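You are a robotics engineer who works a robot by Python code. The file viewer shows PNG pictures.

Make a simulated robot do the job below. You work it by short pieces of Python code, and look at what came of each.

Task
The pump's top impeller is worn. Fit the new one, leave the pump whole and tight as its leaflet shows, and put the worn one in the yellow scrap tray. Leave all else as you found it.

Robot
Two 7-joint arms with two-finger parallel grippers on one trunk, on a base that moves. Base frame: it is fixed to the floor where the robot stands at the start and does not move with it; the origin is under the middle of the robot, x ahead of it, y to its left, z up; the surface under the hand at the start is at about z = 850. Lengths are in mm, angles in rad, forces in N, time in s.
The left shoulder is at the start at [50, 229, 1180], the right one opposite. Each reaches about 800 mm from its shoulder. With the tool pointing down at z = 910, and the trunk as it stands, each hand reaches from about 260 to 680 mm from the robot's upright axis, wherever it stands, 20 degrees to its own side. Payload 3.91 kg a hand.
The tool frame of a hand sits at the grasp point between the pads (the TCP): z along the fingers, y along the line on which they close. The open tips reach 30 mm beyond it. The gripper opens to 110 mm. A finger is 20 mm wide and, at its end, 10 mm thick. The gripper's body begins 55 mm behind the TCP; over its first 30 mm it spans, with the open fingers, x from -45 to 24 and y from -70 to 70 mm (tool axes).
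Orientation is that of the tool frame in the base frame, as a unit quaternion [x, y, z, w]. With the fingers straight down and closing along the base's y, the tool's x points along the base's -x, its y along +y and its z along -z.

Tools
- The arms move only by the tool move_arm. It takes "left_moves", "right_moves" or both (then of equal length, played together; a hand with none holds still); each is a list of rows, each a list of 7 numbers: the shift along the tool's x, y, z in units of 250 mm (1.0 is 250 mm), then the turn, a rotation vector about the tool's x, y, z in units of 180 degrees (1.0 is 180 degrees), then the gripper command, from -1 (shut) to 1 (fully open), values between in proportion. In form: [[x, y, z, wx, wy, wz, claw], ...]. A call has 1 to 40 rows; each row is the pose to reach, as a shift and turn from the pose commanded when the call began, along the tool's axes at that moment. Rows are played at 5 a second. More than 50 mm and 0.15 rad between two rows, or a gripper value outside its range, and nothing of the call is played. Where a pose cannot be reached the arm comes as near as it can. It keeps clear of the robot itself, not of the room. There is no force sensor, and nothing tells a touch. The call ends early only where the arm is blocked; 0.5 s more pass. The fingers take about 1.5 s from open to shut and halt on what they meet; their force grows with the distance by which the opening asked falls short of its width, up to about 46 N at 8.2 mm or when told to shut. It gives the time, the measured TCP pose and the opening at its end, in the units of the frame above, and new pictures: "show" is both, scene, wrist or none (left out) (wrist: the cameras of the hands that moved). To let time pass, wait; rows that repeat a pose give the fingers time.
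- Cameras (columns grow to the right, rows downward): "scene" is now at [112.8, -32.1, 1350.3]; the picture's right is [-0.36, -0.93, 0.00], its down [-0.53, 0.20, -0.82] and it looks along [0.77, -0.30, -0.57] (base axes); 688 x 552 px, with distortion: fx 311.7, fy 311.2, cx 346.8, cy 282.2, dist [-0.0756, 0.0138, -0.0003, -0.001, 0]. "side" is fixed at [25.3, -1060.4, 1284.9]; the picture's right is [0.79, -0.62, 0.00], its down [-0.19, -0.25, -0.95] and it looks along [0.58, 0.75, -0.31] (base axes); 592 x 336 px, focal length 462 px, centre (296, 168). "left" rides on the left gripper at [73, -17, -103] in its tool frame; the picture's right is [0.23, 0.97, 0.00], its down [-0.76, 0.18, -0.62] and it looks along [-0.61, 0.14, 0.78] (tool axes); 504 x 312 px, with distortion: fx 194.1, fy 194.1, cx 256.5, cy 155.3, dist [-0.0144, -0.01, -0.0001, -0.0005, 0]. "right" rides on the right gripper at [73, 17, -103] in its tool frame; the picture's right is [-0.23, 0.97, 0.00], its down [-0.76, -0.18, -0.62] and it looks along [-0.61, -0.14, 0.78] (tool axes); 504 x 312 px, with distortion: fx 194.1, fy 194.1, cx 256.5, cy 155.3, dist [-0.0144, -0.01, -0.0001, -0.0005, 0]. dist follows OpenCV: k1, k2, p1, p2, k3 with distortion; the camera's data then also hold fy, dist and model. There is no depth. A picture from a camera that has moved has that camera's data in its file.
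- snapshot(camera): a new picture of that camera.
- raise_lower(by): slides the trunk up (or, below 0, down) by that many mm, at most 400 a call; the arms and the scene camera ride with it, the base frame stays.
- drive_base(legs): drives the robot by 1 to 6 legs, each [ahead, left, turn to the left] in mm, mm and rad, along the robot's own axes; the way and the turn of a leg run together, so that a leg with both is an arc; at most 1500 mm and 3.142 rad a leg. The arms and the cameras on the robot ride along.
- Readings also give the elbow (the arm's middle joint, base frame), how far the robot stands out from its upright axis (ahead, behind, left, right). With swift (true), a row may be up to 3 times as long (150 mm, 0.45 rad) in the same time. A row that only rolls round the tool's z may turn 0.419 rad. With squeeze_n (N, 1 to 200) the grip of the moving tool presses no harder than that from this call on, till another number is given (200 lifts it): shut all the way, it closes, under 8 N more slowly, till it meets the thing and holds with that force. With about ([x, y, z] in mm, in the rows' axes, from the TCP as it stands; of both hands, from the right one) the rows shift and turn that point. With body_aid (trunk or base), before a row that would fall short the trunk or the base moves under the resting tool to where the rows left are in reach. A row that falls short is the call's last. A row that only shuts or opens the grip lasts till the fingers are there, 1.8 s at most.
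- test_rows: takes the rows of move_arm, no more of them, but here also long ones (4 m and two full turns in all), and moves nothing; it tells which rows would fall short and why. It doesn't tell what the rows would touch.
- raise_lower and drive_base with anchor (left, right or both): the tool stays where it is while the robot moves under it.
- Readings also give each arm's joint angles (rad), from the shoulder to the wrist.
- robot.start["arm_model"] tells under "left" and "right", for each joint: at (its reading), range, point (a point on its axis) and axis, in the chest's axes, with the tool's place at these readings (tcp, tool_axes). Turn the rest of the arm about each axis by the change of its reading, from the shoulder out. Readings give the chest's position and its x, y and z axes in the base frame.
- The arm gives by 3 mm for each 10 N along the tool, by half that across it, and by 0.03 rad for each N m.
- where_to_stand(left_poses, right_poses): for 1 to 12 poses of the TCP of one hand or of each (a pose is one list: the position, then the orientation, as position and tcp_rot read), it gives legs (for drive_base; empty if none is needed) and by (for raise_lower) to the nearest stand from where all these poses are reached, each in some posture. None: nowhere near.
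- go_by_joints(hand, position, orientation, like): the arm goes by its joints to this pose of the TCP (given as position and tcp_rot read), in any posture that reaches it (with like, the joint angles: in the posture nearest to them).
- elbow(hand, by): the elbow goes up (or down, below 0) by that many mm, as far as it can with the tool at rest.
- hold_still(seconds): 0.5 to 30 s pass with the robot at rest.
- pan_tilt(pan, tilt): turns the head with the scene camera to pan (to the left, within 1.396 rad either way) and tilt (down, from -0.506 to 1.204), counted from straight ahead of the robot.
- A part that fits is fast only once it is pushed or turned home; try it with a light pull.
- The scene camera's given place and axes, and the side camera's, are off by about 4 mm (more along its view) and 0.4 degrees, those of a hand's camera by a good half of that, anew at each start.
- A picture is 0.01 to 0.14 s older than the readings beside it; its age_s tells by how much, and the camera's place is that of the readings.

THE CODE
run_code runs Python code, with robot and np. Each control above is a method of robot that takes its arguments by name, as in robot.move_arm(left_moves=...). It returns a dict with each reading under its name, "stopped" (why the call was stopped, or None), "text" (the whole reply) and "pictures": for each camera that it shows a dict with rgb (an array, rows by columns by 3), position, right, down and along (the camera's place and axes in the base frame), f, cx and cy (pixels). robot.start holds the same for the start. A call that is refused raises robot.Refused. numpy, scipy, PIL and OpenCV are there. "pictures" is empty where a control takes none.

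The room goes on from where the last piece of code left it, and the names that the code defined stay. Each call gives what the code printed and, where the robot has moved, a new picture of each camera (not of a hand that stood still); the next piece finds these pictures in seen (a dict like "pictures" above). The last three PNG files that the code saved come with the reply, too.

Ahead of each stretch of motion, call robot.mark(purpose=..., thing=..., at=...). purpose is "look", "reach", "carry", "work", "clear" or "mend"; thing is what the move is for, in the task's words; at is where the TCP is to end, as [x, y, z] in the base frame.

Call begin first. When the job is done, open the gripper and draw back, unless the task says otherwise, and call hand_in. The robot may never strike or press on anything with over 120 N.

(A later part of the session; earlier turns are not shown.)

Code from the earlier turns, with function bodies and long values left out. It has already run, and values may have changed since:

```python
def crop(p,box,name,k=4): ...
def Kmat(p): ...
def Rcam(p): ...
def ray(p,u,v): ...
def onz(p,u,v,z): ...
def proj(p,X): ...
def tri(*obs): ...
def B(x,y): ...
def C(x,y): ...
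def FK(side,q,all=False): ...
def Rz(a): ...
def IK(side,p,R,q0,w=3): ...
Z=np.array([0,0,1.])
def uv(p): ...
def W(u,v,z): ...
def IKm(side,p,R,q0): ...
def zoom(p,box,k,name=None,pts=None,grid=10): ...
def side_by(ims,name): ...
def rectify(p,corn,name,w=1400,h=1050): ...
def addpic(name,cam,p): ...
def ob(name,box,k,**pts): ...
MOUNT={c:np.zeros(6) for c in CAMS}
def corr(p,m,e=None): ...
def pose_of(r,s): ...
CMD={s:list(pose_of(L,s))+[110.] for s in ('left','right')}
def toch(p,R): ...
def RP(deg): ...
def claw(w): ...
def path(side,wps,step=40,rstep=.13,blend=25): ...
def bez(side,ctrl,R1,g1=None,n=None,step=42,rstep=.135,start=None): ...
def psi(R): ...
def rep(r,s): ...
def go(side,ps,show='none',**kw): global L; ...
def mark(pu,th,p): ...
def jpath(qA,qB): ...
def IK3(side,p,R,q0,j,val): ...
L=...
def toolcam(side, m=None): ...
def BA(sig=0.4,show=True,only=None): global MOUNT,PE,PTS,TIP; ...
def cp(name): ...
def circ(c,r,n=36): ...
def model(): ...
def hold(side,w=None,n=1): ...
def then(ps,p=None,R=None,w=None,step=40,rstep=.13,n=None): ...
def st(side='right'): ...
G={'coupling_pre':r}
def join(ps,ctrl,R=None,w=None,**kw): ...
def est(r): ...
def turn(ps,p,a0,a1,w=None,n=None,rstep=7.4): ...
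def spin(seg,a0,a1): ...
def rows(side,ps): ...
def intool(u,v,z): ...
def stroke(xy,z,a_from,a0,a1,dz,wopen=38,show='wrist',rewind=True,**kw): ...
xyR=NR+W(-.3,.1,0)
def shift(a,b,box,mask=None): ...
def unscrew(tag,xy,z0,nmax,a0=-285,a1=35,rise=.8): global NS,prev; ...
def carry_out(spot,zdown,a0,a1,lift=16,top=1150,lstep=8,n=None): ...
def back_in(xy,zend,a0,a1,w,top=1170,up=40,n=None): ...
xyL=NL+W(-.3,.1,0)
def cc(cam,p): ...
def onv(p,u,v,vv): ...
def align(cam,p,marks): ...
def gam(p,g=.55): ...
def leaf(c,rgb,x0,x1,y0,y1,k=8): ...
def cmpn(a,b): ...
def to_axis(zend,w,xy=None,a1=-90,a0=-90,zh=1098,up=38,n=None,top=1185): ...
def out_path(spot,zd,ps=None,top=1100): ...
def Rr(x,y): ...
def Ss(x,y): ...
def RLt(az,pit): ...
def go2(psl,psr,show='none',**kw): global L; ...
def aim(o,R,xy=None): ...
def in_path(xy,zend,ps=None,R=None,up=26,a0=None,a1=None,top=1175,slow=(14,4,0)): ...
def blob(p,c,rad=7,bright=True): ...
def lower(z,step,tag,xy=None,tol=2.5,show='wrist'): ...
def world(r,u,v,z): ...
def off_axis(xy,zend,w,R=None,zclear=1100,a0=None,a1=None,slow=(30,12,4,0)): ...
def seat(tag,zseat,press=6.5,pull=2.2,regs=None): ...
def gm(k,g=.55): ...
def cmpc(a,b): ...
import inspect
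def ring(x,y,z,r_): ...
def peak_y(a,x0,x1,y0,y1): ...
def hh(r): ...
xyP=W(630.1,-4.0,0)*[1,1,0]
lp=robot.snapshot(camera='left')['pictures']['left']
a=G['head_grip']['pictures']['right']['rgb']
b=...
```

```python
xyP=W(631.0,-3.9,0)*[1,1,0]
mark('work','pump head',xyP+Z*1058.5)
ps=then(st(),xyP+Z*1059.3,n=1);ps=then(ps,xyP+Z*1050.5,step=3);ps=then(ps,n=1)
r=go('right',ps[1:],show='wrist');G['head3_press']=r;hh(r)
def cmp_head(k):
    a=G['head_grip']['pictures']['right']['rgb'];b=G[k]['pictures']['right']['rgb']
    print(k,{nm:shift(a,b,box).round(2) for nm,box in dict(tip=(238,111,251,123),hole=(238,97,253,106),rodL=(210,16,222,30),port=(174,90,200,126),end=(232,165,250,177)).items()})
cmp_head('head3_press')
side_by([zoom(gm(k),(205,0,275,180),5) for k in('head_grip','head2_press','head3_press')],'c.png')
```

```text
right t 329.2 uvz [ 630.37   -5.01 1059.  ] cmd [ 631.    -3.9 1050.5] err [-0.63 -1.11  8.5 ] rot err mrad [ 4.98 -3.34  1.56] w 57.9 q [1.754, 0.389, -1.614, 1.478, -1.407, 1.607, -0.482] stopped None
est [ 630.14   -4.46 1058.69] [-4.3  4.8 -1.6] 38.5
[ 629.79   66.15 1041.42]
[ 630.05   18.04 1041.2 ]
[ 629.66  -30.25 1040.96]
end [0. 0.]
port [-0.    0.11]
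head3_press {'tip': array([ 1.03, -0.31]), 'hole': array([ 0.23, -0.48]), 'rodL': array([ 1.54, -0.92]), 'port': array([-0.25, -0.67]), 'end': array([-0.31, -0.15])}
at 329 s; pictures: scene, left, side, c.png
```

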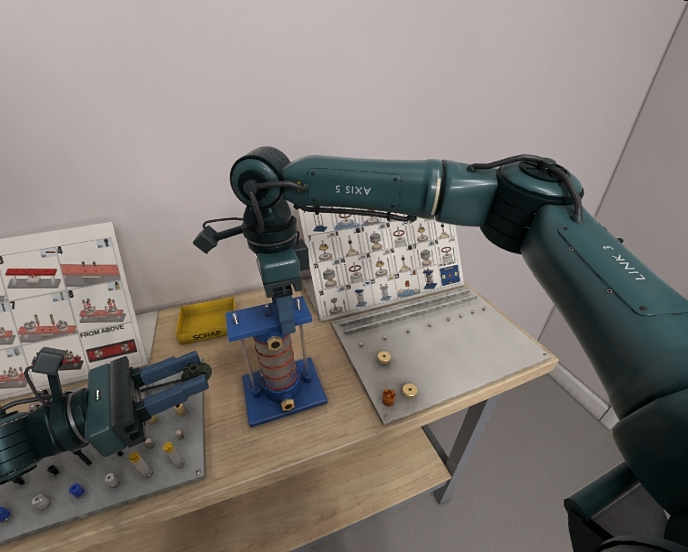

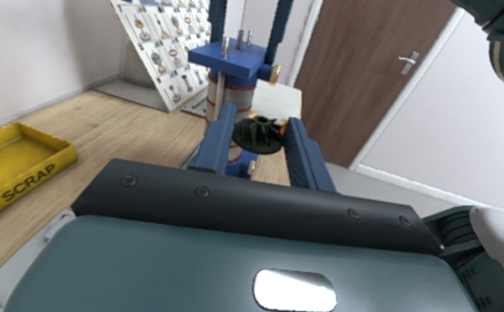

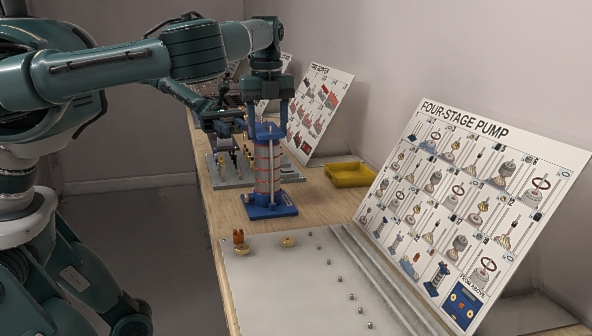

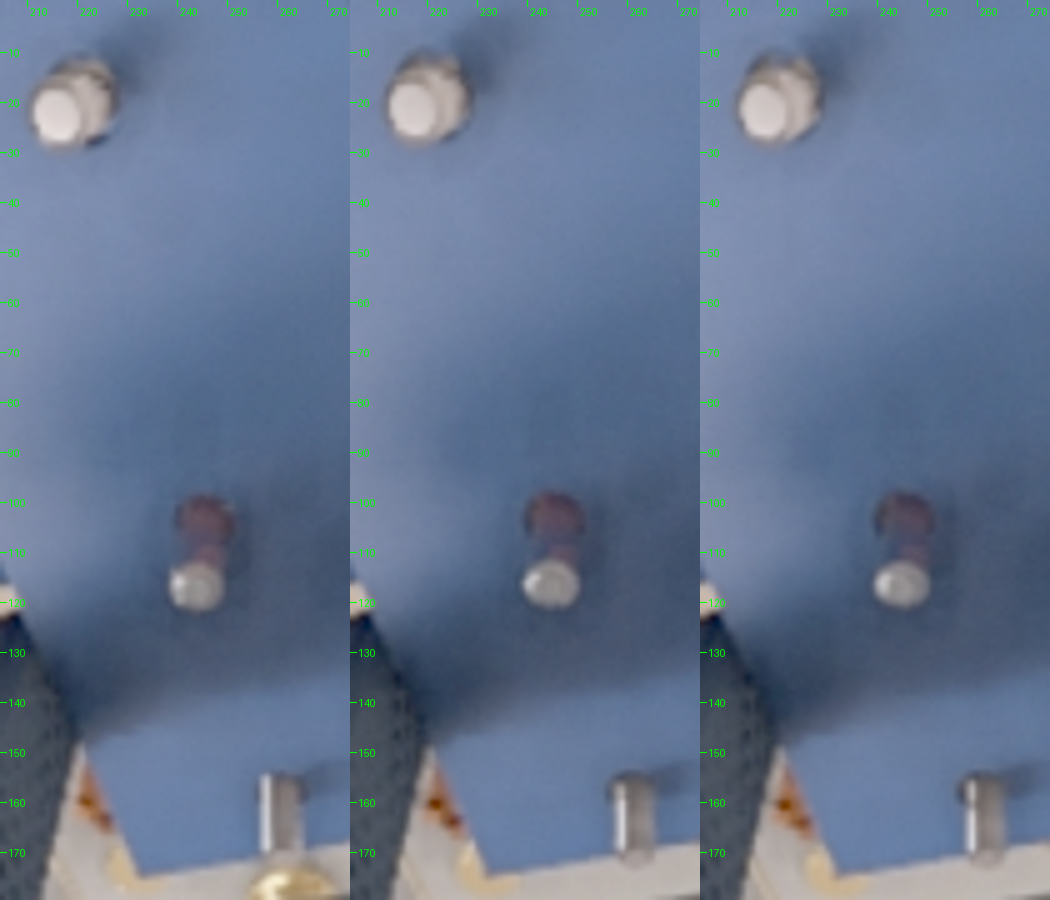

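```python
xyP=W(630.2,-4.1,0)*[1,1,0]
mark('clear','pump head',xyP+Z*1058)
ps=then(st(),xyP+Z*1057.5,n=1);ps=then(ps,w=67)
r=go('right',ps[1:],show='wrist');G['head3_rel']=r;hh(r);cmp_head('head3_rel');cmp_head('head_pre')
side_by([zoom(gm(k),(205,0,275,180),5) for k in('head_pre','head3_rel')],'c.png')
```

```text
right t 330.1 uvz [ 630.21   -4.11 1057.2 ] cmd [ 630.2   -4.1 1057.5] err [ 0.01 -0.01 -0.3 ] rot err mrad [ 4.98 -3.34  1.56] w 66.6 q [1.752, 0.391, -1.616, 1.482, -1.407, 1.606, -0.48] stopped None
est [ 629.39   -3.74 1057.09] [-2.6  3.8 -1.1] 38.5
[ 629.05   66.86 1039.76]
[ 629.28   18.74 1039.57]
[ 628.86  -29.54 1039.39]
end [0.1  0.88]
port [-1.34  1.98]
head3_rel {'tip': array([0.41, 1.64]), 'hole': array([-0.74,  1.21]), 'rodL': array([0.52, 0.12]), 'port': array([-1.52,  1.12]), 'end': array([3.94, 1.2 ])}
head_pre {'tip': array([-0.72,  0.02]), 'hole': array([-0.97,  0.04]), 'rodL': array([-1.  , -0.36]), 'port': array([-1.35, -0.01]), 'end': array([-0.81,  0.08])}
at 330 s; pictures: scene, right, left, side, c.png
```

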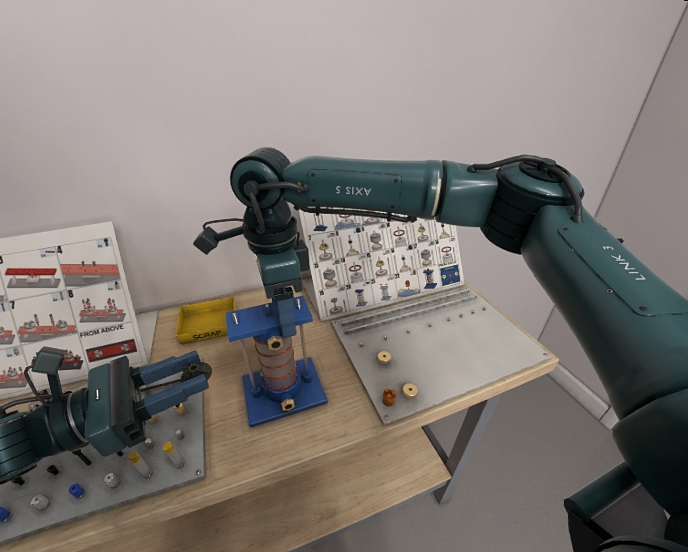

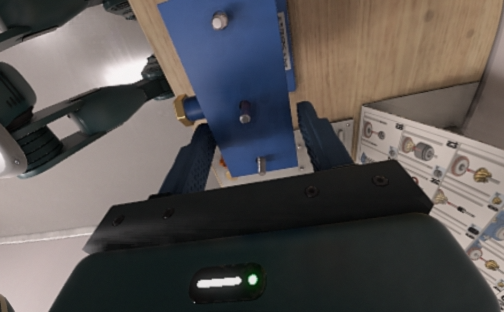

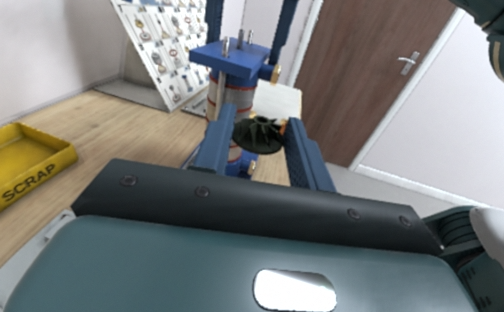

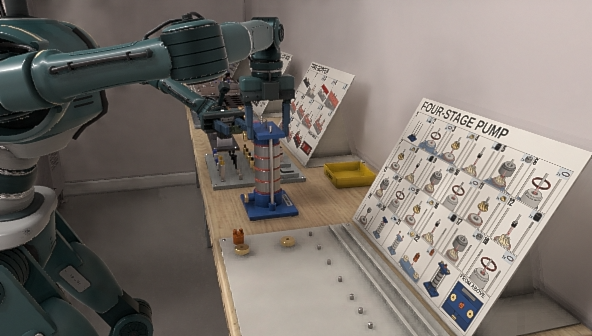

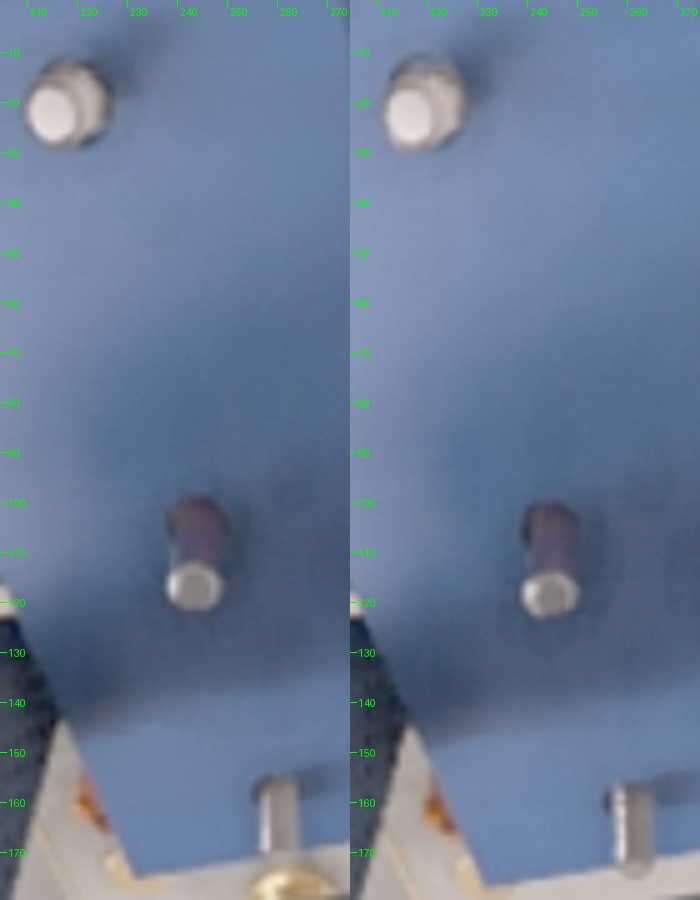

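```python
mark('clear','pump head',xyP+Z*1095)
go('right',then(st(),xyP+Z*1092,step=18)[1:])
xyN=W(624.6,-189.7,0)*[1,1,0]
ps=off_axis(xyN,890.6,40,R=RP(-90),zclear=1092,slow=(32,12,4,0))
print(np.array([uv(x[0]) for x in ps]).round(0))
mark('reach','left thumb nut',xyN+Z*890.6)
r=go('right',ps,show='wrist');G['nL2_pre']=r
print(uv(est(r)[0]),r['left_grip_width'])
side_by([zoom(gm(k),(220,95,290,160),7,pts=np.r_[ring(0,0,20,13.5),ring(0,0,20,3)]) for k in('nL_down','nL_rel','nL2_pre')],'c.png')
```

```text
right t 331.6 uvz [ 631.25   -3.24 1089.6 ] cmd [ 630.2   -4.1 1092. ] err [ 1.05  0.86 -2.4 ] rot err mrad [ 3.32 -2.23  1.56] w 66.6 q [1.803, 0.377, -1.583, 1.443, -1.367, 1.669, -0.496] stopped None
[[ 629.  -36. 1112.]
 [ 628.  -76. 1111.]
 [ 627. -113. 1097.]
 [ 626. -145. 1073.]
 [ 625. -167. 1040.]
 [ 625. -181. 1002.]
 [ 625. -188.  963.]
 [ 625. -190.  923.]
 [ 625. -190.  903.]
 [ 625. -190.  895.]
 [ 625. -190.  891.]]
right t 334.1 uvz [ 625.99 -189.94  890.1 ] cmd [ 624.6 -189.7  890.6] err [ 1.39 -0.24 -0.5 ] rot err mrad [ 0.55  4.44 -0.9 ] w 39.5 q [1.485, 0.834, -1.758, 1.593, -1.632, 1.325, -0.799] stopped None
[ 626.12 -189.67  890.55] 38.5
Traceback (most recent call last):
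  File "code108", line 9, in <module>
    side_by([zoom(gm(k),(220,95,290,160),7,pts=np.r_[ring(0,0,20,13.5),ring(0,0,20,3)]) for k in('nL_down','nL_rel','nL2_pre')],'c.png')
                                                     ~~~~^^^^^^^^^^^^^
  File "code86", line 8, in ring
    def ring(x,y,z,r_): return proj(c,np.c_[x+r_*np.cos(a),y+r_*np.sin(a),np.full(36,z)])
                                      ~~~~~^^^^^^^^^^^^^^^^^^^^^^^^^^^^^^^^^^^^^^^^^^^^^
ValueError: all the input arrays must have same number of dimensions, but the array at index 0 has 3 dimension(s) and the array at index 2 has 2 dimension(s)
at 334 s; pictures: scene, right, side
```

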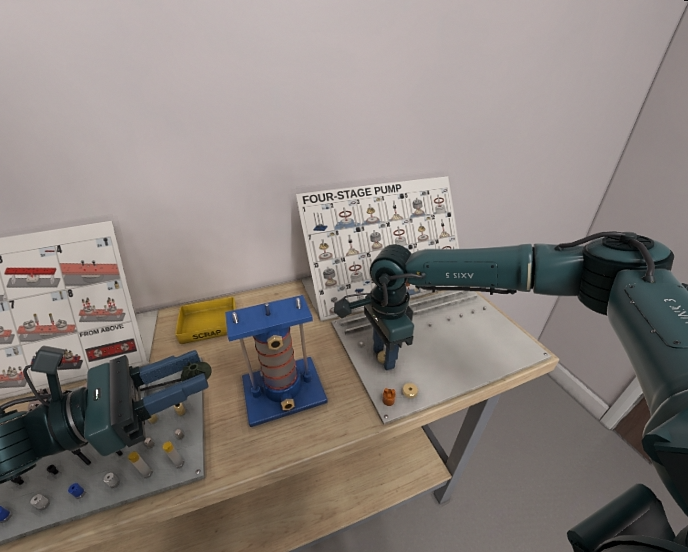

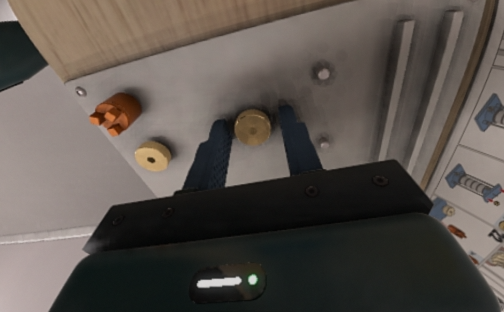

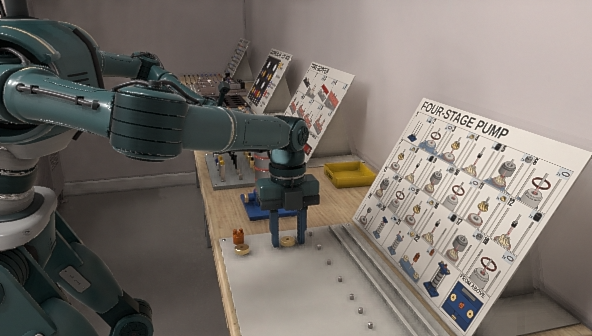

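```python
def ring(x,y,z,r_):
    t=np.linspace(0,2*np.pi,36,endpoint=False);return proj(toolcam('right',MOUNT['right']),np.c_[x+r_*np.cos(t),y+r_*np.sin(t),np.full(36,z)])
side_by([zoom(gm(k),(225,100,285,155),8,pts=np.r_[ring(0,0,20,13.3),ring(0,0,20,3)]) for k in('nL_down','nL_rel','nL2_pre')],'c.png')
```

```text
at 334 s; pictures: c.png
```

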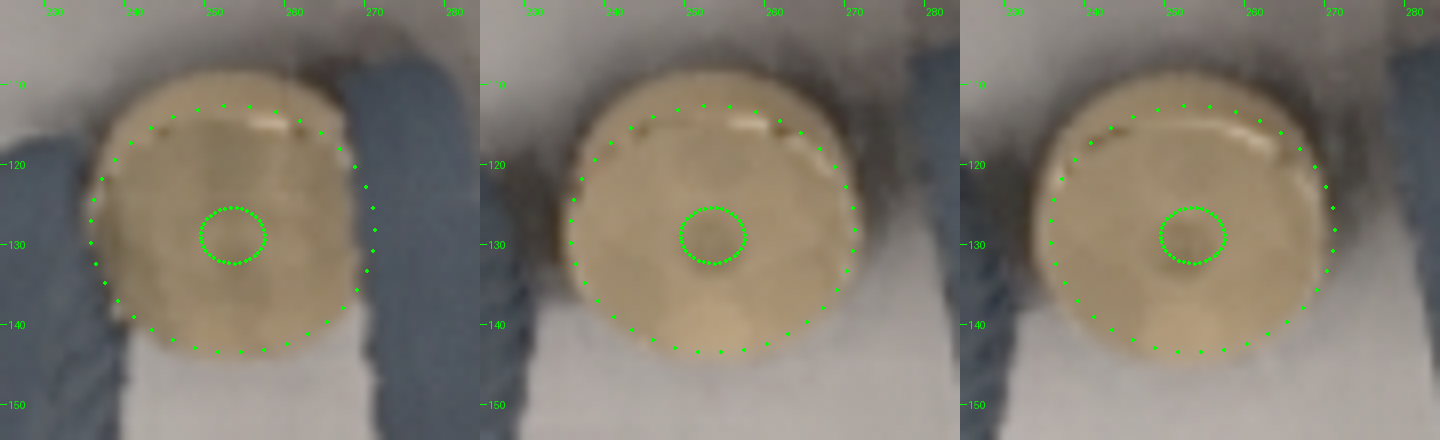

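```python
p=CMD['right'][0]+W(-1,-0.2,0)*[1,1,0]
mark('reach','left thumb nut',p)
ps=then(st(),p,w=33,n=1);ps=then(ps,w=0)
r=go('right',ps[1:],show='wrist');G['nL2_grip']=r
xyL2=W(629.8,66.3,0)*[1,1,0]
ps=in_path(xyL2,1094,a0=-90,a1=42,slow=(12,3,0))
print(np.array([uv(x[0]) for x in ps]).round(0)[-10:]);t=robot.test_rows(right_moves=rows('right',ps))['text'];print(t[:200])
assert 'every row' in t and 23<r['right_grip_width']<27
mark('carry','left thumb nut',xyL2+Z*1094)
r=go('right',ps,show='wrist');G['nL2_hover']=r
pe,Re=est(r);print(uv(pe),'nut bottom',uv(pe+Re@[0,0,33]),r['left_grip_width'])
lp=robot.snapshot(camera='left')['pictures']['left']
side_by([zoom(gm('nL2_hover'),(215,70,295,155),7,pts=np.r_[ring(0,0,20,3),proj(cc('right',r['pictures']['right']),[PTS['nL'],PTS['nL']-15*Z,PTS['sh']])]),zoom(gam(lp),(190,0,270,85),7)],'c.png')
```

```text
right t 334.8 uvz [ 626.04 -189.27  891.2 ] cmd [ 623.6 -189.9  890.6] err [2.44 0.63 0.6 ] rot err mrad [ 0.55  4.44 -0.9 ] w 24.1 q [1.485, 0.838, -1.758, 1.599, -1.634, 1.325, -0.798] stopped None
[[ 626.  -81. 1115.]
 [ 627.  -59. 1125.]
 [ 627.  -37. 1132.]
 [ 628.  -13. 1137.]
 [ 628.   10. 1138.]
 [ 629.   34. 1136.]
 [ 630.   56. 1126.]
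 [ 630.   66. 1106.]
 [ 630.   66. 1097.]
 [ 630.   66. 1094.]]
every row is in reach
right t 339.3 uvz [ 629.95   66.42 1094.9 ] cmd [ 629.8   66.3 1094. ] err [0.15 0.12 0.9 ] rot err mrad [ 3.21 -5.07 -2.48] w 24.1 q [1.759, 0.171, -1.503, 1.292, -1.419, 1.712, -2.738] stopped None
[ 629.57   67.07 1094.74] nut bottom [ 629.66   67.16 1061.74] 38.5
at 339 s; pictures: scene, right, side, c.png
```

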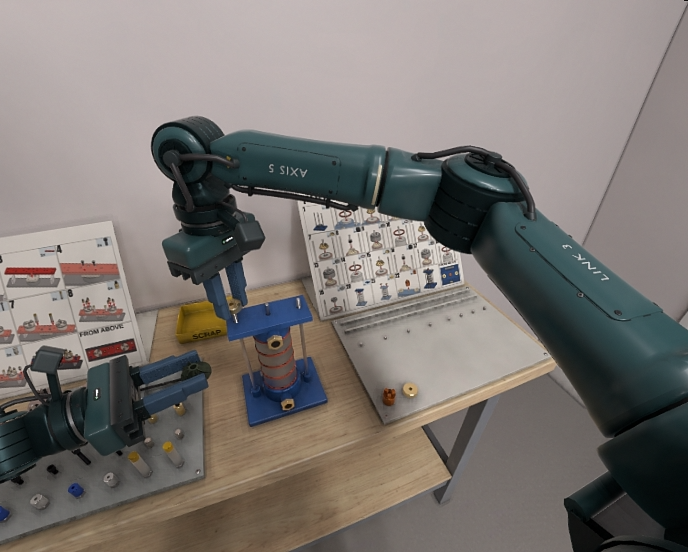

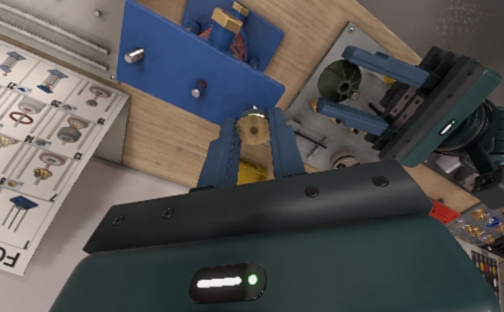

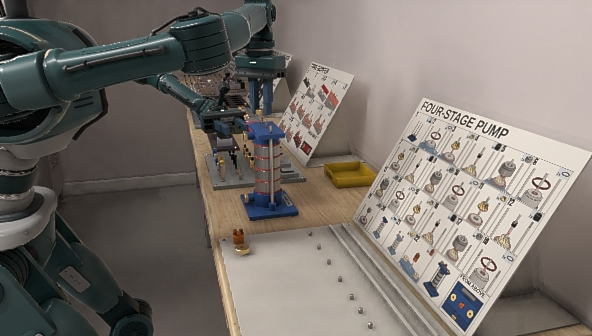

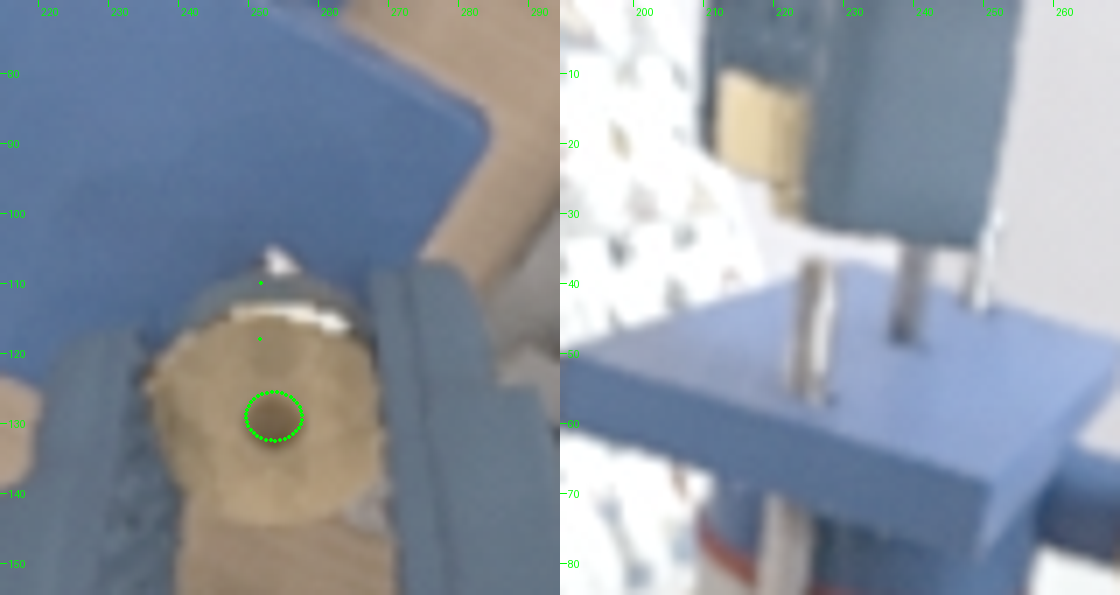

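```python
pic=G['nL2_hover']['pictures']['right'];c0=cc('right',pic)
pp=proj(c0,[PTS['nR'],PTS['sh']]);print(pp)
side_by([zoom(gam(pic),(int(u)-14,int(v)-14,int(u)+15,int(v)+15),20,pts=[(u,v)],grid=5) for u,v in pp],'c.png')
```

```text
[[127.62  57.59]
 [193.55  92.63]]
at 339 s; pictures: c.png
```

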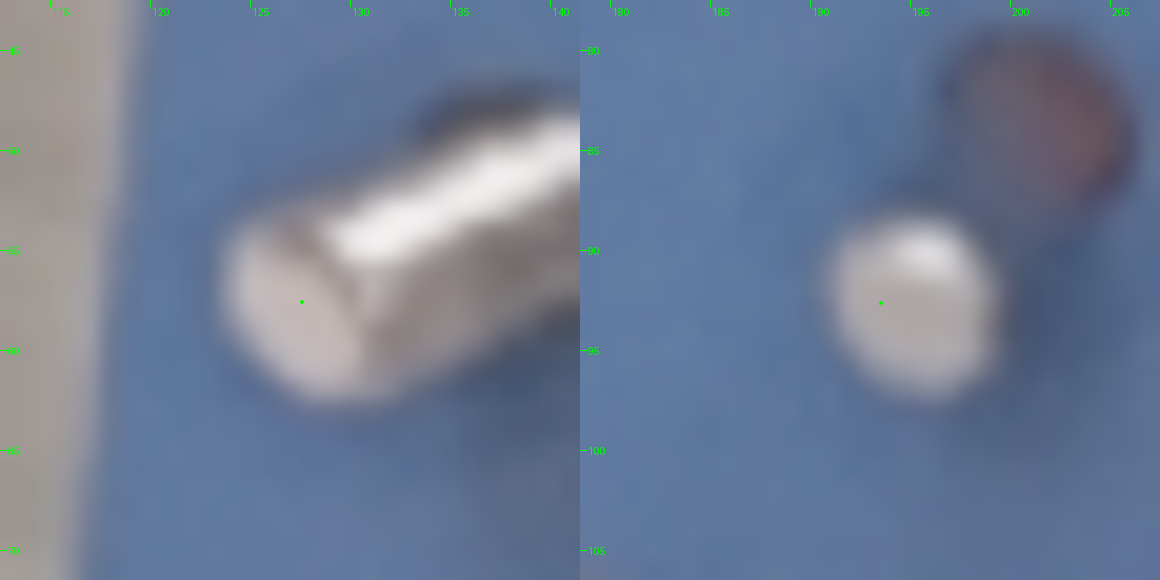

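```python
ca=align('right',pic,{'sh':(194.8,93.2),'nR':(127.8,58.2)})
q=proj(ca,[PTS['nL'],PTS['nL']-15*Z]);print(q)
o=intool(*q[0],pe[2]-1056.5);print('rod in tool',o,'nut in tool',intool(253.4,129.6,19.8))
d=Re@((o-intool(253.4,129.6,19.8))*[1,1,0]);print('move by',uv(d)-uv(0*d))
```

```text
[[252.46 118.58]
 [252.65 110.41]]
rod in tool [-0.72 -1.31 38.24] nut in tool [-0.33 -0.24 19.8 ]
move by [ 1.01 -0.54  0.  ]
at 339 s; pictures: none, as the robot has not moved
```

```python
xyL2=W(630.4,65.7,0)*[1,1,0]
mark('carry','left thumb nut',xyL2+Z*1082.5)
ps=then(st(),xyL2+Z*1091.5,n=1);ps=then(ps,xyL2+Z*1082.5,step=3)
r=go('right',ps[1:],show='wrist');G['nL2_in1']=r
print(uv(est(r)[0]),r['left_grip_width'])
lp=robot.snapshot(camera='left')['pictures']['left']
side_by([zoom(gm('nL2_in1'),(215,70,295,155),7,pts=np.r_[ring(0,0,20,3)]),zoom(gam(lp),(190,0,270,85),7)],'c.png')
```

```text
right t 340.5 uvz [ 629.89   66.83 1082.4 ] cmd [ 630.4   65.7 1082.5] err [-0.51  1.13 -0.1 ] rot err mrad [ 3.83 -2.31 -4.45] w 24.1 q [1.74, 0.175, -1.513, 1.302, -1.433, 1.693, -2.733] stopped None
[ 630.62   66.99 1082.23] 38.5
at 341 s; pictures: scene, right, side, c.png
```

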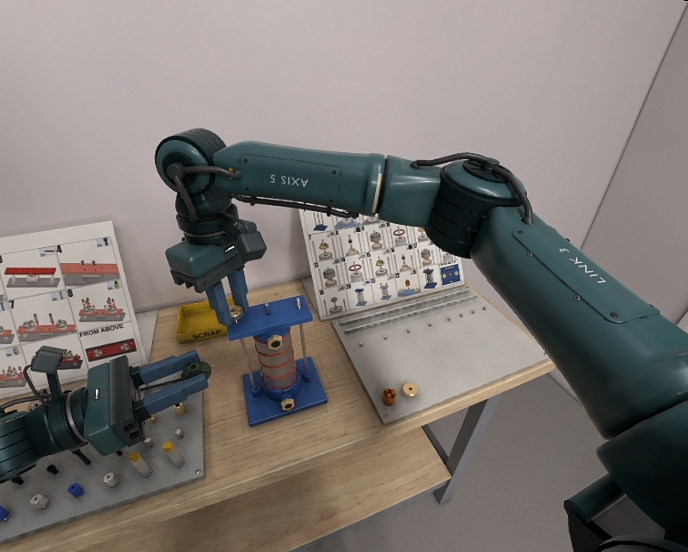

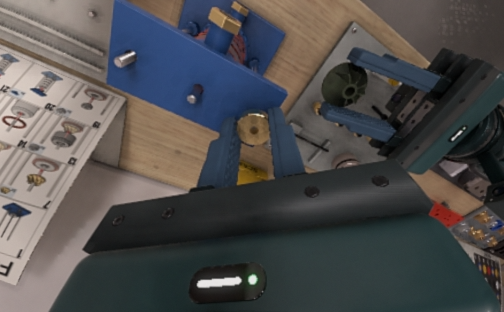

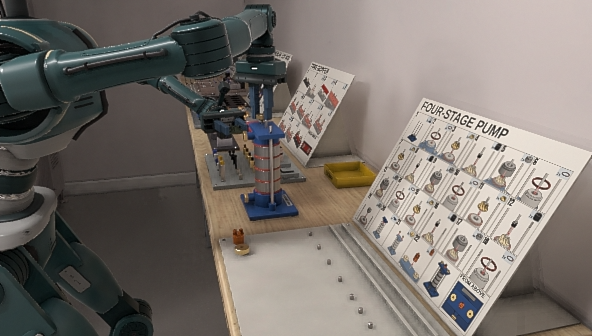

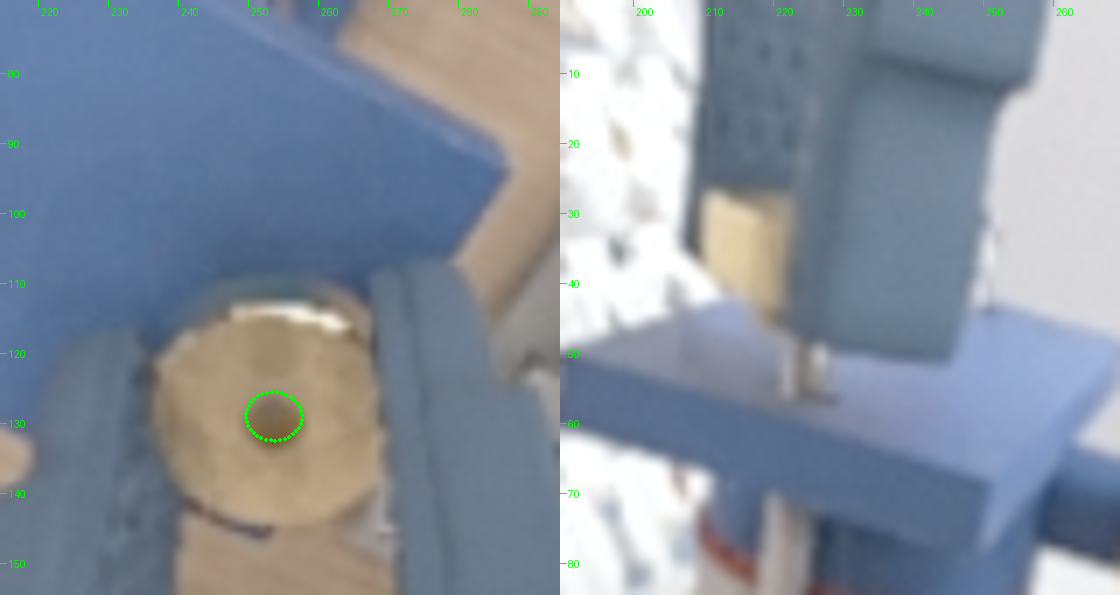

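```python
xyL2=W(629.9,66.0,0)*[1,1,0]
mark('work','left thumb nut',xyL2+Z*1076.3)
ps=then(st(),xyL2+Z*1077,step=2.8)
ps=turn(ps,xyL2+Z*1077,42,34,n=1);ps=turn(ps,xyL2+Z*1076.2,34,-278,rstep=22.5)
r=go('right',ps[1:],show='wrist');G['nL2_s1']=r;print(uv(est(r)[0]),r['left_grip_width'])
G['nL2_s1_left']=robot.snapshot(camera='left')['pictures']['left']
zc=est(r)[0][2]
assert zc<1080.5
r=stroke(xyL2,1078.2,-278,42,-278,-1.3,wopen=39);G['nL2_s2']=r
G['nL2_s2_left']=robot.snapshot(camera='left')['pictures']['left']
side_by([zoom(gam(G[k+'_left']),(200,20,255,70),10) for k in('nL2_s1','nL2_s2')],'d.png')
side_by([zoom(gm(k),(225,95,285,160),7) for k in('nL2_s1','nL2_s2','nL_pre')],'c.png')
```

```text
right t 344.4 uvz [ 629.44   65.56 1078.6 ] cmd [ 629.9   66.  1076.2] err [-0.46 -0.44  2.4 ] rot err mrad [ 4.75 -3.67 -2.34] w 24.1 q [2.002, 0.138, -1.925, 1.309, -1.079, 1.421, 2.768] stopped None
[ 629.79   66.53 1078.71] 38.5
right t 352.1 uvz [ 629.42   65.34 1078.2 ] cmd [ 629.9   66.  1076.9] err [-0.48 -0.66  1.3 ] rot err mrad [-1.22 -1.58 -5.07] w 24.1 q [1.99, 0.14, -1.911, 1.309, -1.096, 1.431, 2.775] stopped None
est [ 630.06   65.69 1077.83]
at 352 s; pictures: scene, right, side, d.png, c.png
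```

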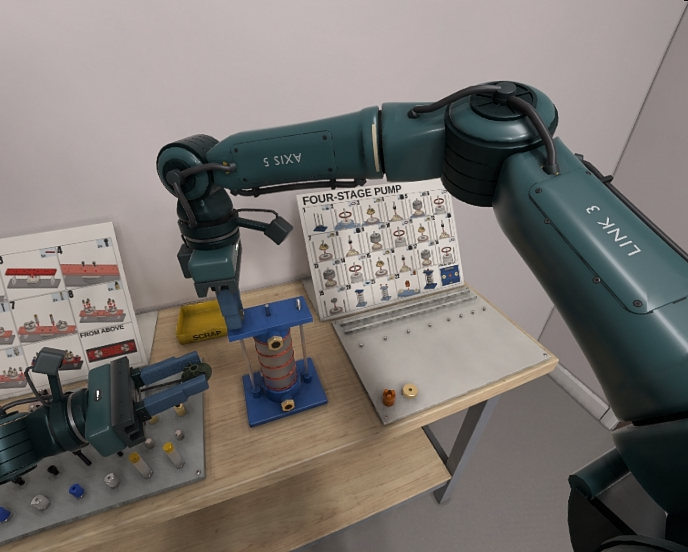

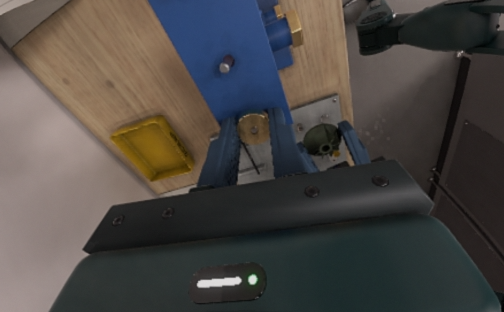

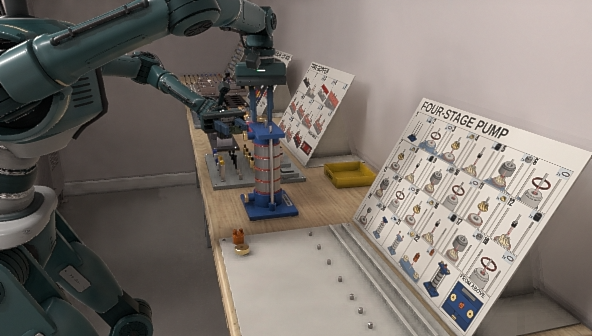

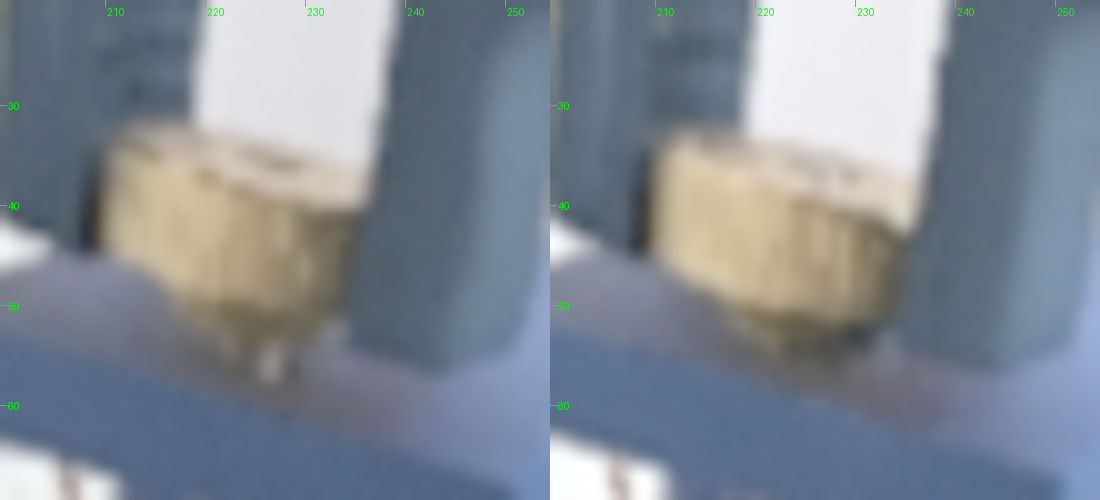

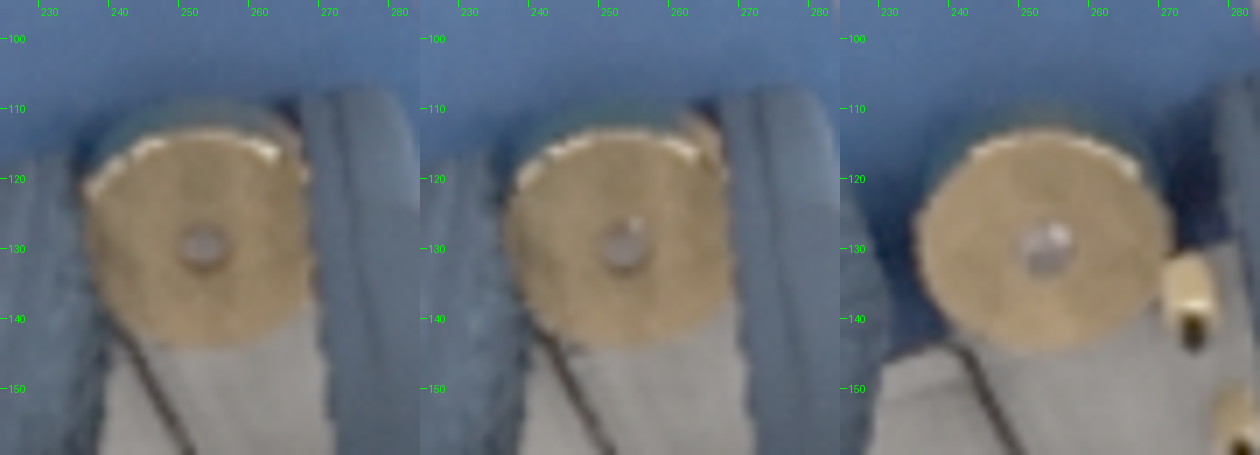

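```python
def desc(ka,kb,nut=(213,33,232,53),ref=(188,50,250,80)):
    a,b=G[ka+'_left']['rgb'],G[kb+'_left']['rgb']
    return (shift(a,b,nut)-shift(a,b,ref,mask=lambda x,y:y>50+(x-188)*.25)).round(2)
mark('work','left thumb nut',xyL2+Z*1075.2)
for i,z in [(3,1077.3),(4,1076.5),(5,1075.8)]:
    r=stroke(xyL2,z,-278,42,-278,-0.9 if i<5 else -.6,wopen=39);k='nL2_s%d'%i;G[k]=r
    G[k+'_left']=robot.snapshot(camera='left')['pictures']['left']
    print(k,desc('nL2_s%d'%(i-1),k),r['left_grip_width'])
print(desc('nL2_s1','nL2_s2'))
side_by([zoom(gam(G[k+'_left']),(200,20,255,70),8) for k in('nL2_s3','nL2_s4','nL2_s5')],'d.png')
side_by([zoom(gm(k),(225,95,285,160),7) for k in('nL2_s4','nL2_s5','nL_pre')],'c.png')
```

```text
right t 359.7 uvz [ 629.75   66.12 1077.4 ] cmd [ 629.9   66.  1076.4] err [-0.15  0.12  1.  ] rot err mrad [ 0.86  4.39 -2.34] w 24.1 q [1.972, 0.143, -1.892, 1.309, -1.114, 1.442, 2.78] stopped None
est [ 630.41   65.97 1077.51]
nL2_s3 [0.75 1.17] 38.5
right t 367.6 uvz [ 629.79   66.79 1075.  ] cmd [ 629.9   66.  1075.6] err [-0.11  0.79 -0.6 ] rot err mrad [ 1.58 -1.22 -0.61] w 24.1 q [1.974, 0.141, -1.894, 1.309, -1.115, 1.438, 2.779] stopped None
est [ 629.92   67.04 1075.17]
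nL2_s4 [-0.39  1.15] 38.5
right t 375.4 uvz [ 630.99   64.69 1074.9 ] cmd [ 629.9   66.  1075.2] err [ 1.09 -1.31 -0.3 ] rot err mrad [-1.58  1.22 -0.61] w 24.1 q [1.963, 0.145, -1.878, 1.307, -1.129, 1.452, 2.782] stopped None
est [ 630.11   65.57 1075.54]
nL2_s5 [ 0.   -0.18] 38.5
[0.48 1.41]
at 375 s; pictures: scene, right, side, d.png, c.png
```

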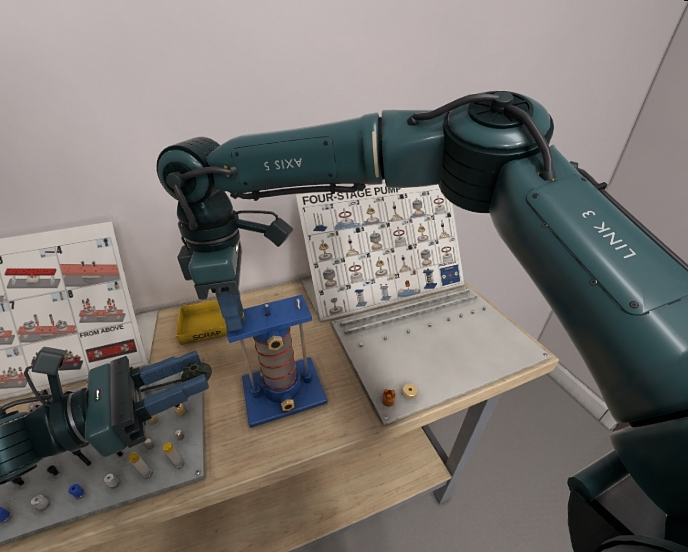

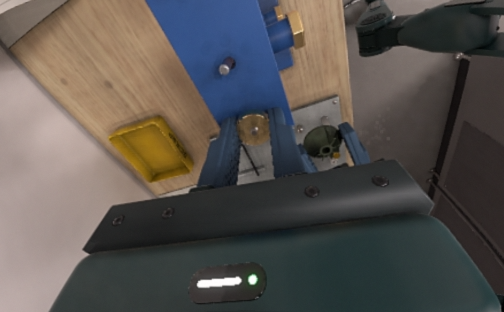

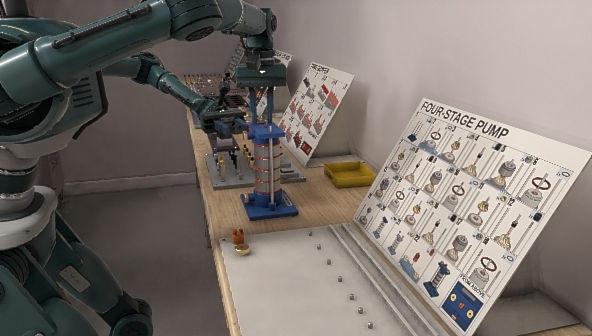

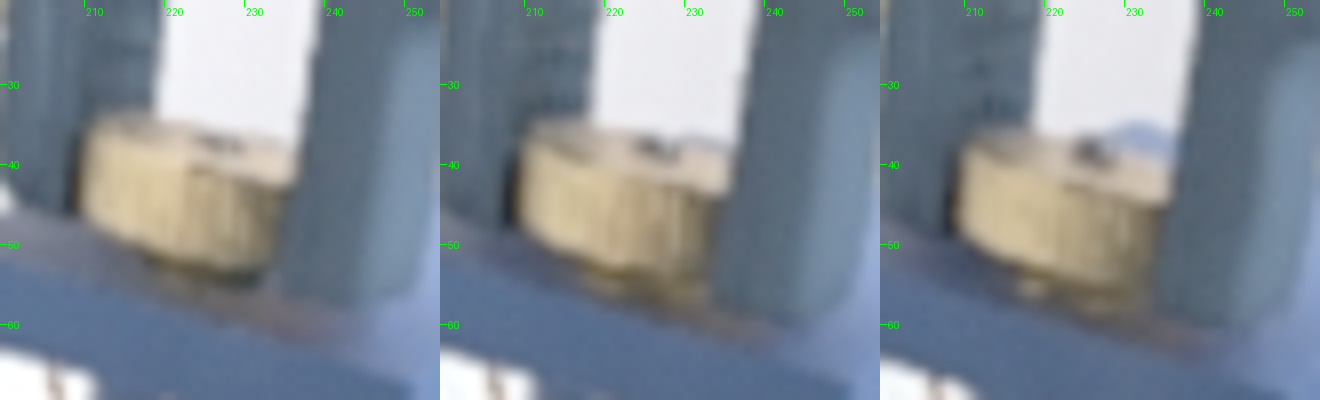

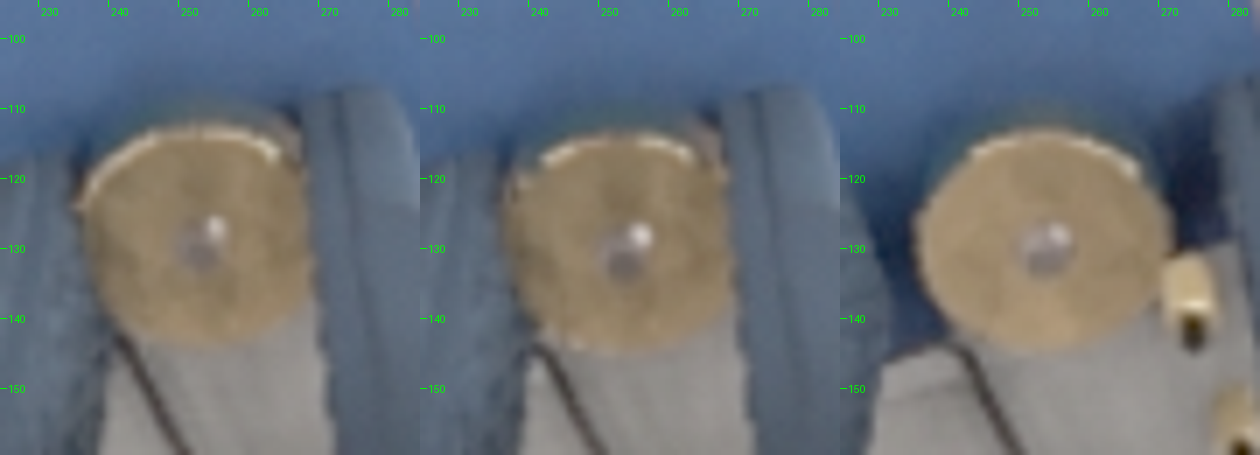

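```python
ks=['head2_try','nL2_s3','nL2_s4','nL2_s5']
side_by([zoom(gam(G[k+'_left']),(185,20,285,120),4) for k in ks],'d.png')
a=G['nL2_s3_left']['rgb']
for k in ks:
    b=G[k+'_left']['rgb']
    print(k,{nm:shift(a,b,box).round(2) for nm,box in dict(casing=(203,92,222,108),leaflet=(165,20,195,60),oring=(226,82,256,92),port=(262,60,282,86),headL=(186,50,215,68),headF=(236,62,256,80)).items()})
sd=robot.snapshot(camera='side')['pictures']['side'];sc=robot.snapshot(camera='scene')['pictures']['scene']
side_by([zoom(sd,(235,100,300,225),6),zoom(sc,(215,280,335,430),5)],'c.png')
a=G['nL2_s3']['pictures']['right']['rgb']
for k in ['nL2_s1','nL2_s2','nL2_s4','nL2_s5','nL_pre']:
    b=G[k]['pictures']['right']['rgb']
    print(k,{nm:shift(a,b,box).round(2) for nm,box in dict(tip=(217,62,231,75),hole=(225,52,237,62),port=(285,10,306,48),nut=(243,110,264,120)).items()})
```

```text
head2_try {'casing': array([-0.03, -0.05]), 'leaflet': array([-0.01,  0.18]), 'oring': array([0.13, 0.  ]), 'port': array([ 0.21, -0.  ]), 'headL': array([-0.05,  0.24]), 'headF': array([-0.53,  1.59])}
nL2_s3 {'casing': array([0., 0.]), 'leaflet': array([-0., -0.]), 'oring': array([-0.,  0.]), 'port': array([ 0., -0.]), 'headL': array([0., 0.]), 'headF': array([0., 0.])}
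nL2_s4 {'casing': array([-0.12, -0.06]), 'leaflet': array([-0.01,  0.03]), 'oring': array([0., 0.]), 'port': array([-0.13, -0.05]), 'headL': array([-0.04,  0.04]), 'headF': array([-0.1 , -0.05])}
nL2_s5 {'casing': array([-0.19, -0.2 ]), 'leaflet': array([-0.08,  0.01]), 'oring': array([-0.01, -0.06]), 'port': array([ 0.14, -0.05]), 'headL': array([-0.08,  1.22]), 'headF': array([-0.22,  1.6 ])}
nL2_s1 {'tip': array([ 0.42, -1.32]), 'hole': array([ 0.59, -1.54]), 'port': array([ 0.3 , -1.11]), 'nut': array([ 0.2 , -0.47])}
nL2_s2 {'tip': array([ 0.37, -0.77]), 'hole': array([ 0.24, -0.72]), 'port': array([-0.05, -0.39]), 'nut': array([ 0.23, -0.41])}
nL2_s4 {'tip': array([-0.4 , -1.36]), 'hole': array([-0.11, -1.52]), 'port': array([ 0.91, -1.08]), 'nut': array([-0.34, -0.94])}
nL2_s5 {'tip': array([0.05, 0.62]), 'hole': array([1.07, 1.12]), 'port': array([1.68, 0.99]), 'nut': array([0.08, 0.14])}
nL_pre {'tip': array([0.06, 0.31]), 'hole': array([-0.17,  0.97]), 'port': array([0.24, 1.  ]), 'nut': array([0.  , 0.03])}
at 375 s; pictures: d.png, c.png
```

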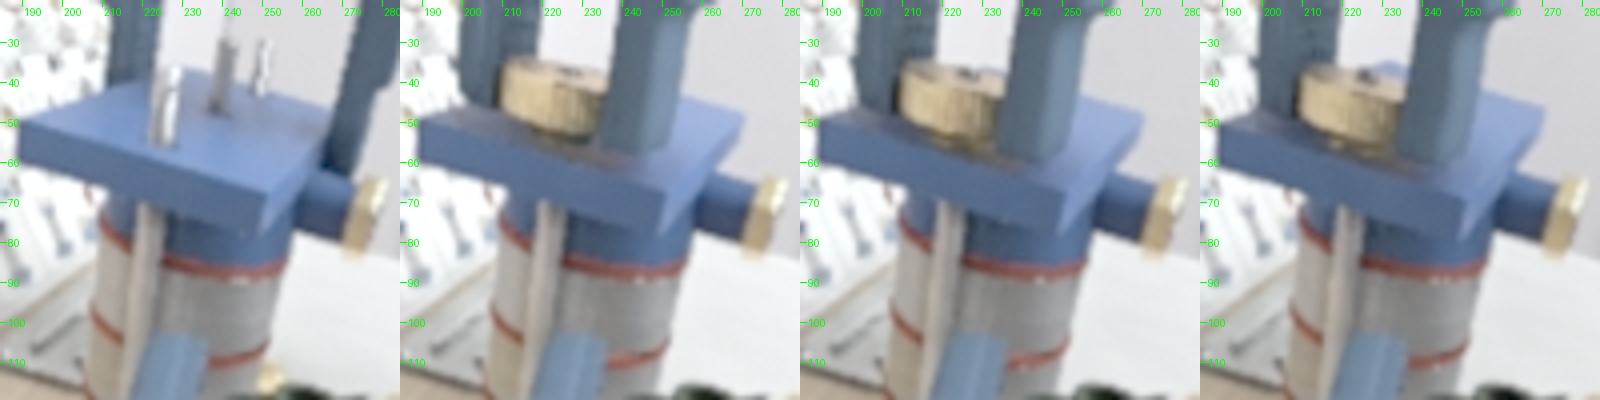

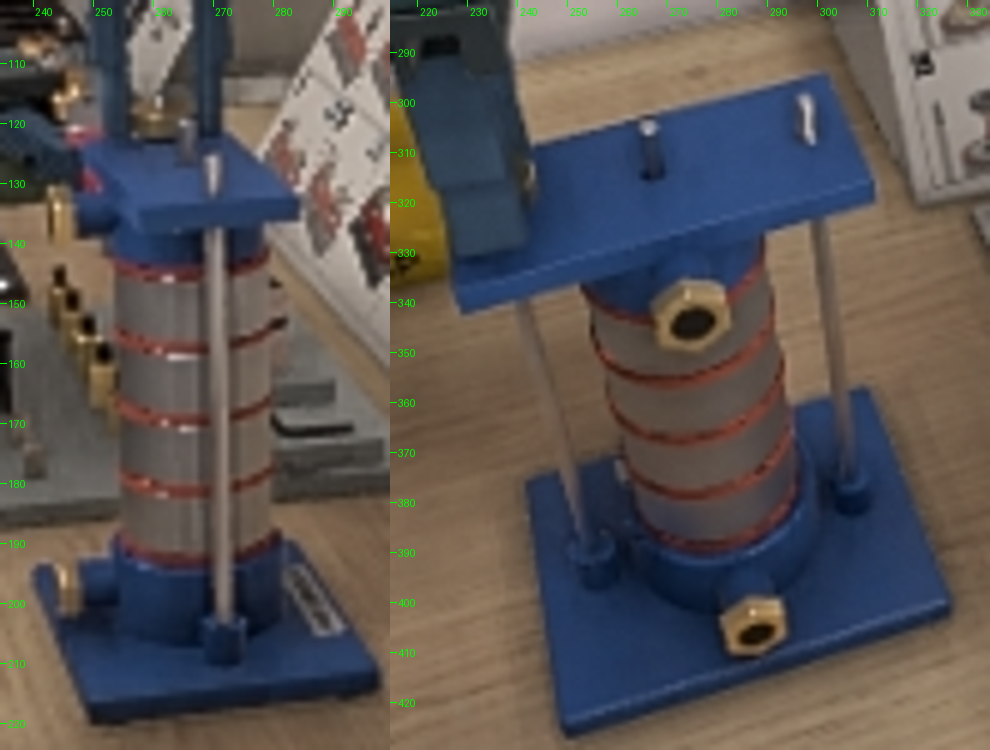

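```python
for k in G:
    v=G[k]
    if 'pictures' in v and len(v['pictures'])>1: print(k,list(v['pictures']),end='; ')
print()
def edge_x(a,y,x0,x1):
    s=(a[y-2:y+3,x0:x1,2].astype(float)-a[y-2:y+3,x0:x1,0]).mean(0);lo,hi=s[:3].mean(),s[-3:].mean();m=(lo+hi)/2
    i=np.where((s[:-1]-m)*(s[1:]-m)<=0)[0];i=i[len(i)//2];return x0+i+(m-s[i])/(s[i+1]-s[i])
for k in ['nL_pre','nL2_s1','nL2_s2','nL2_s3','nL2_s4','nL2_s5']:
    a=G[k]['pictures']['right']['rgb']
    print(k,uv(est(G[k])[0]).round(1),[round(edge_x(a,y,int(145+y*.6)-10,int(145+y*.6)+14),2) for y in(4,30,60,90)])
side_by([zoom(gm(k),(135,0,325,150),4) for k in('nL_pre','nL2_s5')],'c.png')
side_by([zoom(gm(k),(238,108,270,146),12) for k in('nL_pre','nL2_s4','nL2_s5')],'d.png')
```

```text
coupling_pre ['scene', 'right']; coupling_grip ['scene', 'right']; coupling_pull ['scene', 'right']; nR_t1 ['scene', 'right']; nR_t2 ['scene', 'right']; nR_p1 ['scene', 'right']; nL_hover ['scene', 'right']; nL_s1 ['scene', 'right']; head_hover ['scene', 'right']; head_pull ['scene', 'right']; head_up ['scene', 'right']; head_down ['scene', 'right']; brg_hover ['scene', 'right']; brg_pull ['scene', 'right']; brg_pull2 ['scene', 'right']; sn_pre ['scene', 'right']; sn_s1 ['scene', 'right']; sn_up ['scene', 'right']; cas_hover ['scene', 'right']; cas_pull ['scene', 'right']; cas_down ['scene', 'right']; sp_pre ['scene', 'right']; sp_up ['scene', 'right']; w_pre ['scene', 'right', 'left']; w_grip ['scene', 'left']; w_pull ['scene', 'left']; w_up ['scene', 'left']; n_pre ['scene', 'right', 'left']; n_hover ['scene', 'right']; sp2_pre ['scene', 'right']; sp2_hover ['scene', 'right']; cas2_pre ['scene', 'right']; sn2_pre ['scene', 'right']; 
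nL_pre [ 630.4   66.5 1074.9] [np.float64(147.06), np.float64(162.19), np.float64(179.37), np.float64(196.81)]
nL2_s1 [ 629.8   66.5 1078.7] [np.float64(150.69), np.float64(165.57), np.float64(182.57), np.float64(199.79)]
nL2_s2 [ 630.1   65.7 1077.8] [np.float64(149.5), np.float64(164.48), np.float64(181.47), np.float64(198.79)]
nL2_s3 [ 630.4   66.  1077.5] [np.float64(148.31), np.float64(163.39), np.float64(180.47), np.float64(198.01)]
nL2_s4 [ 629.9   67.  1075.2] [np.float64(148.89), np.float64(163.76), np.float64(180.72), np.float64(197.97)]
nL2_s5 [ 630.1   65.6 1075.5] [np.float64(147.06), np.float64(162.4), np.float64(179.74), np.float64(197.52)]
at 375 s; pictures: c.png, d.png
```

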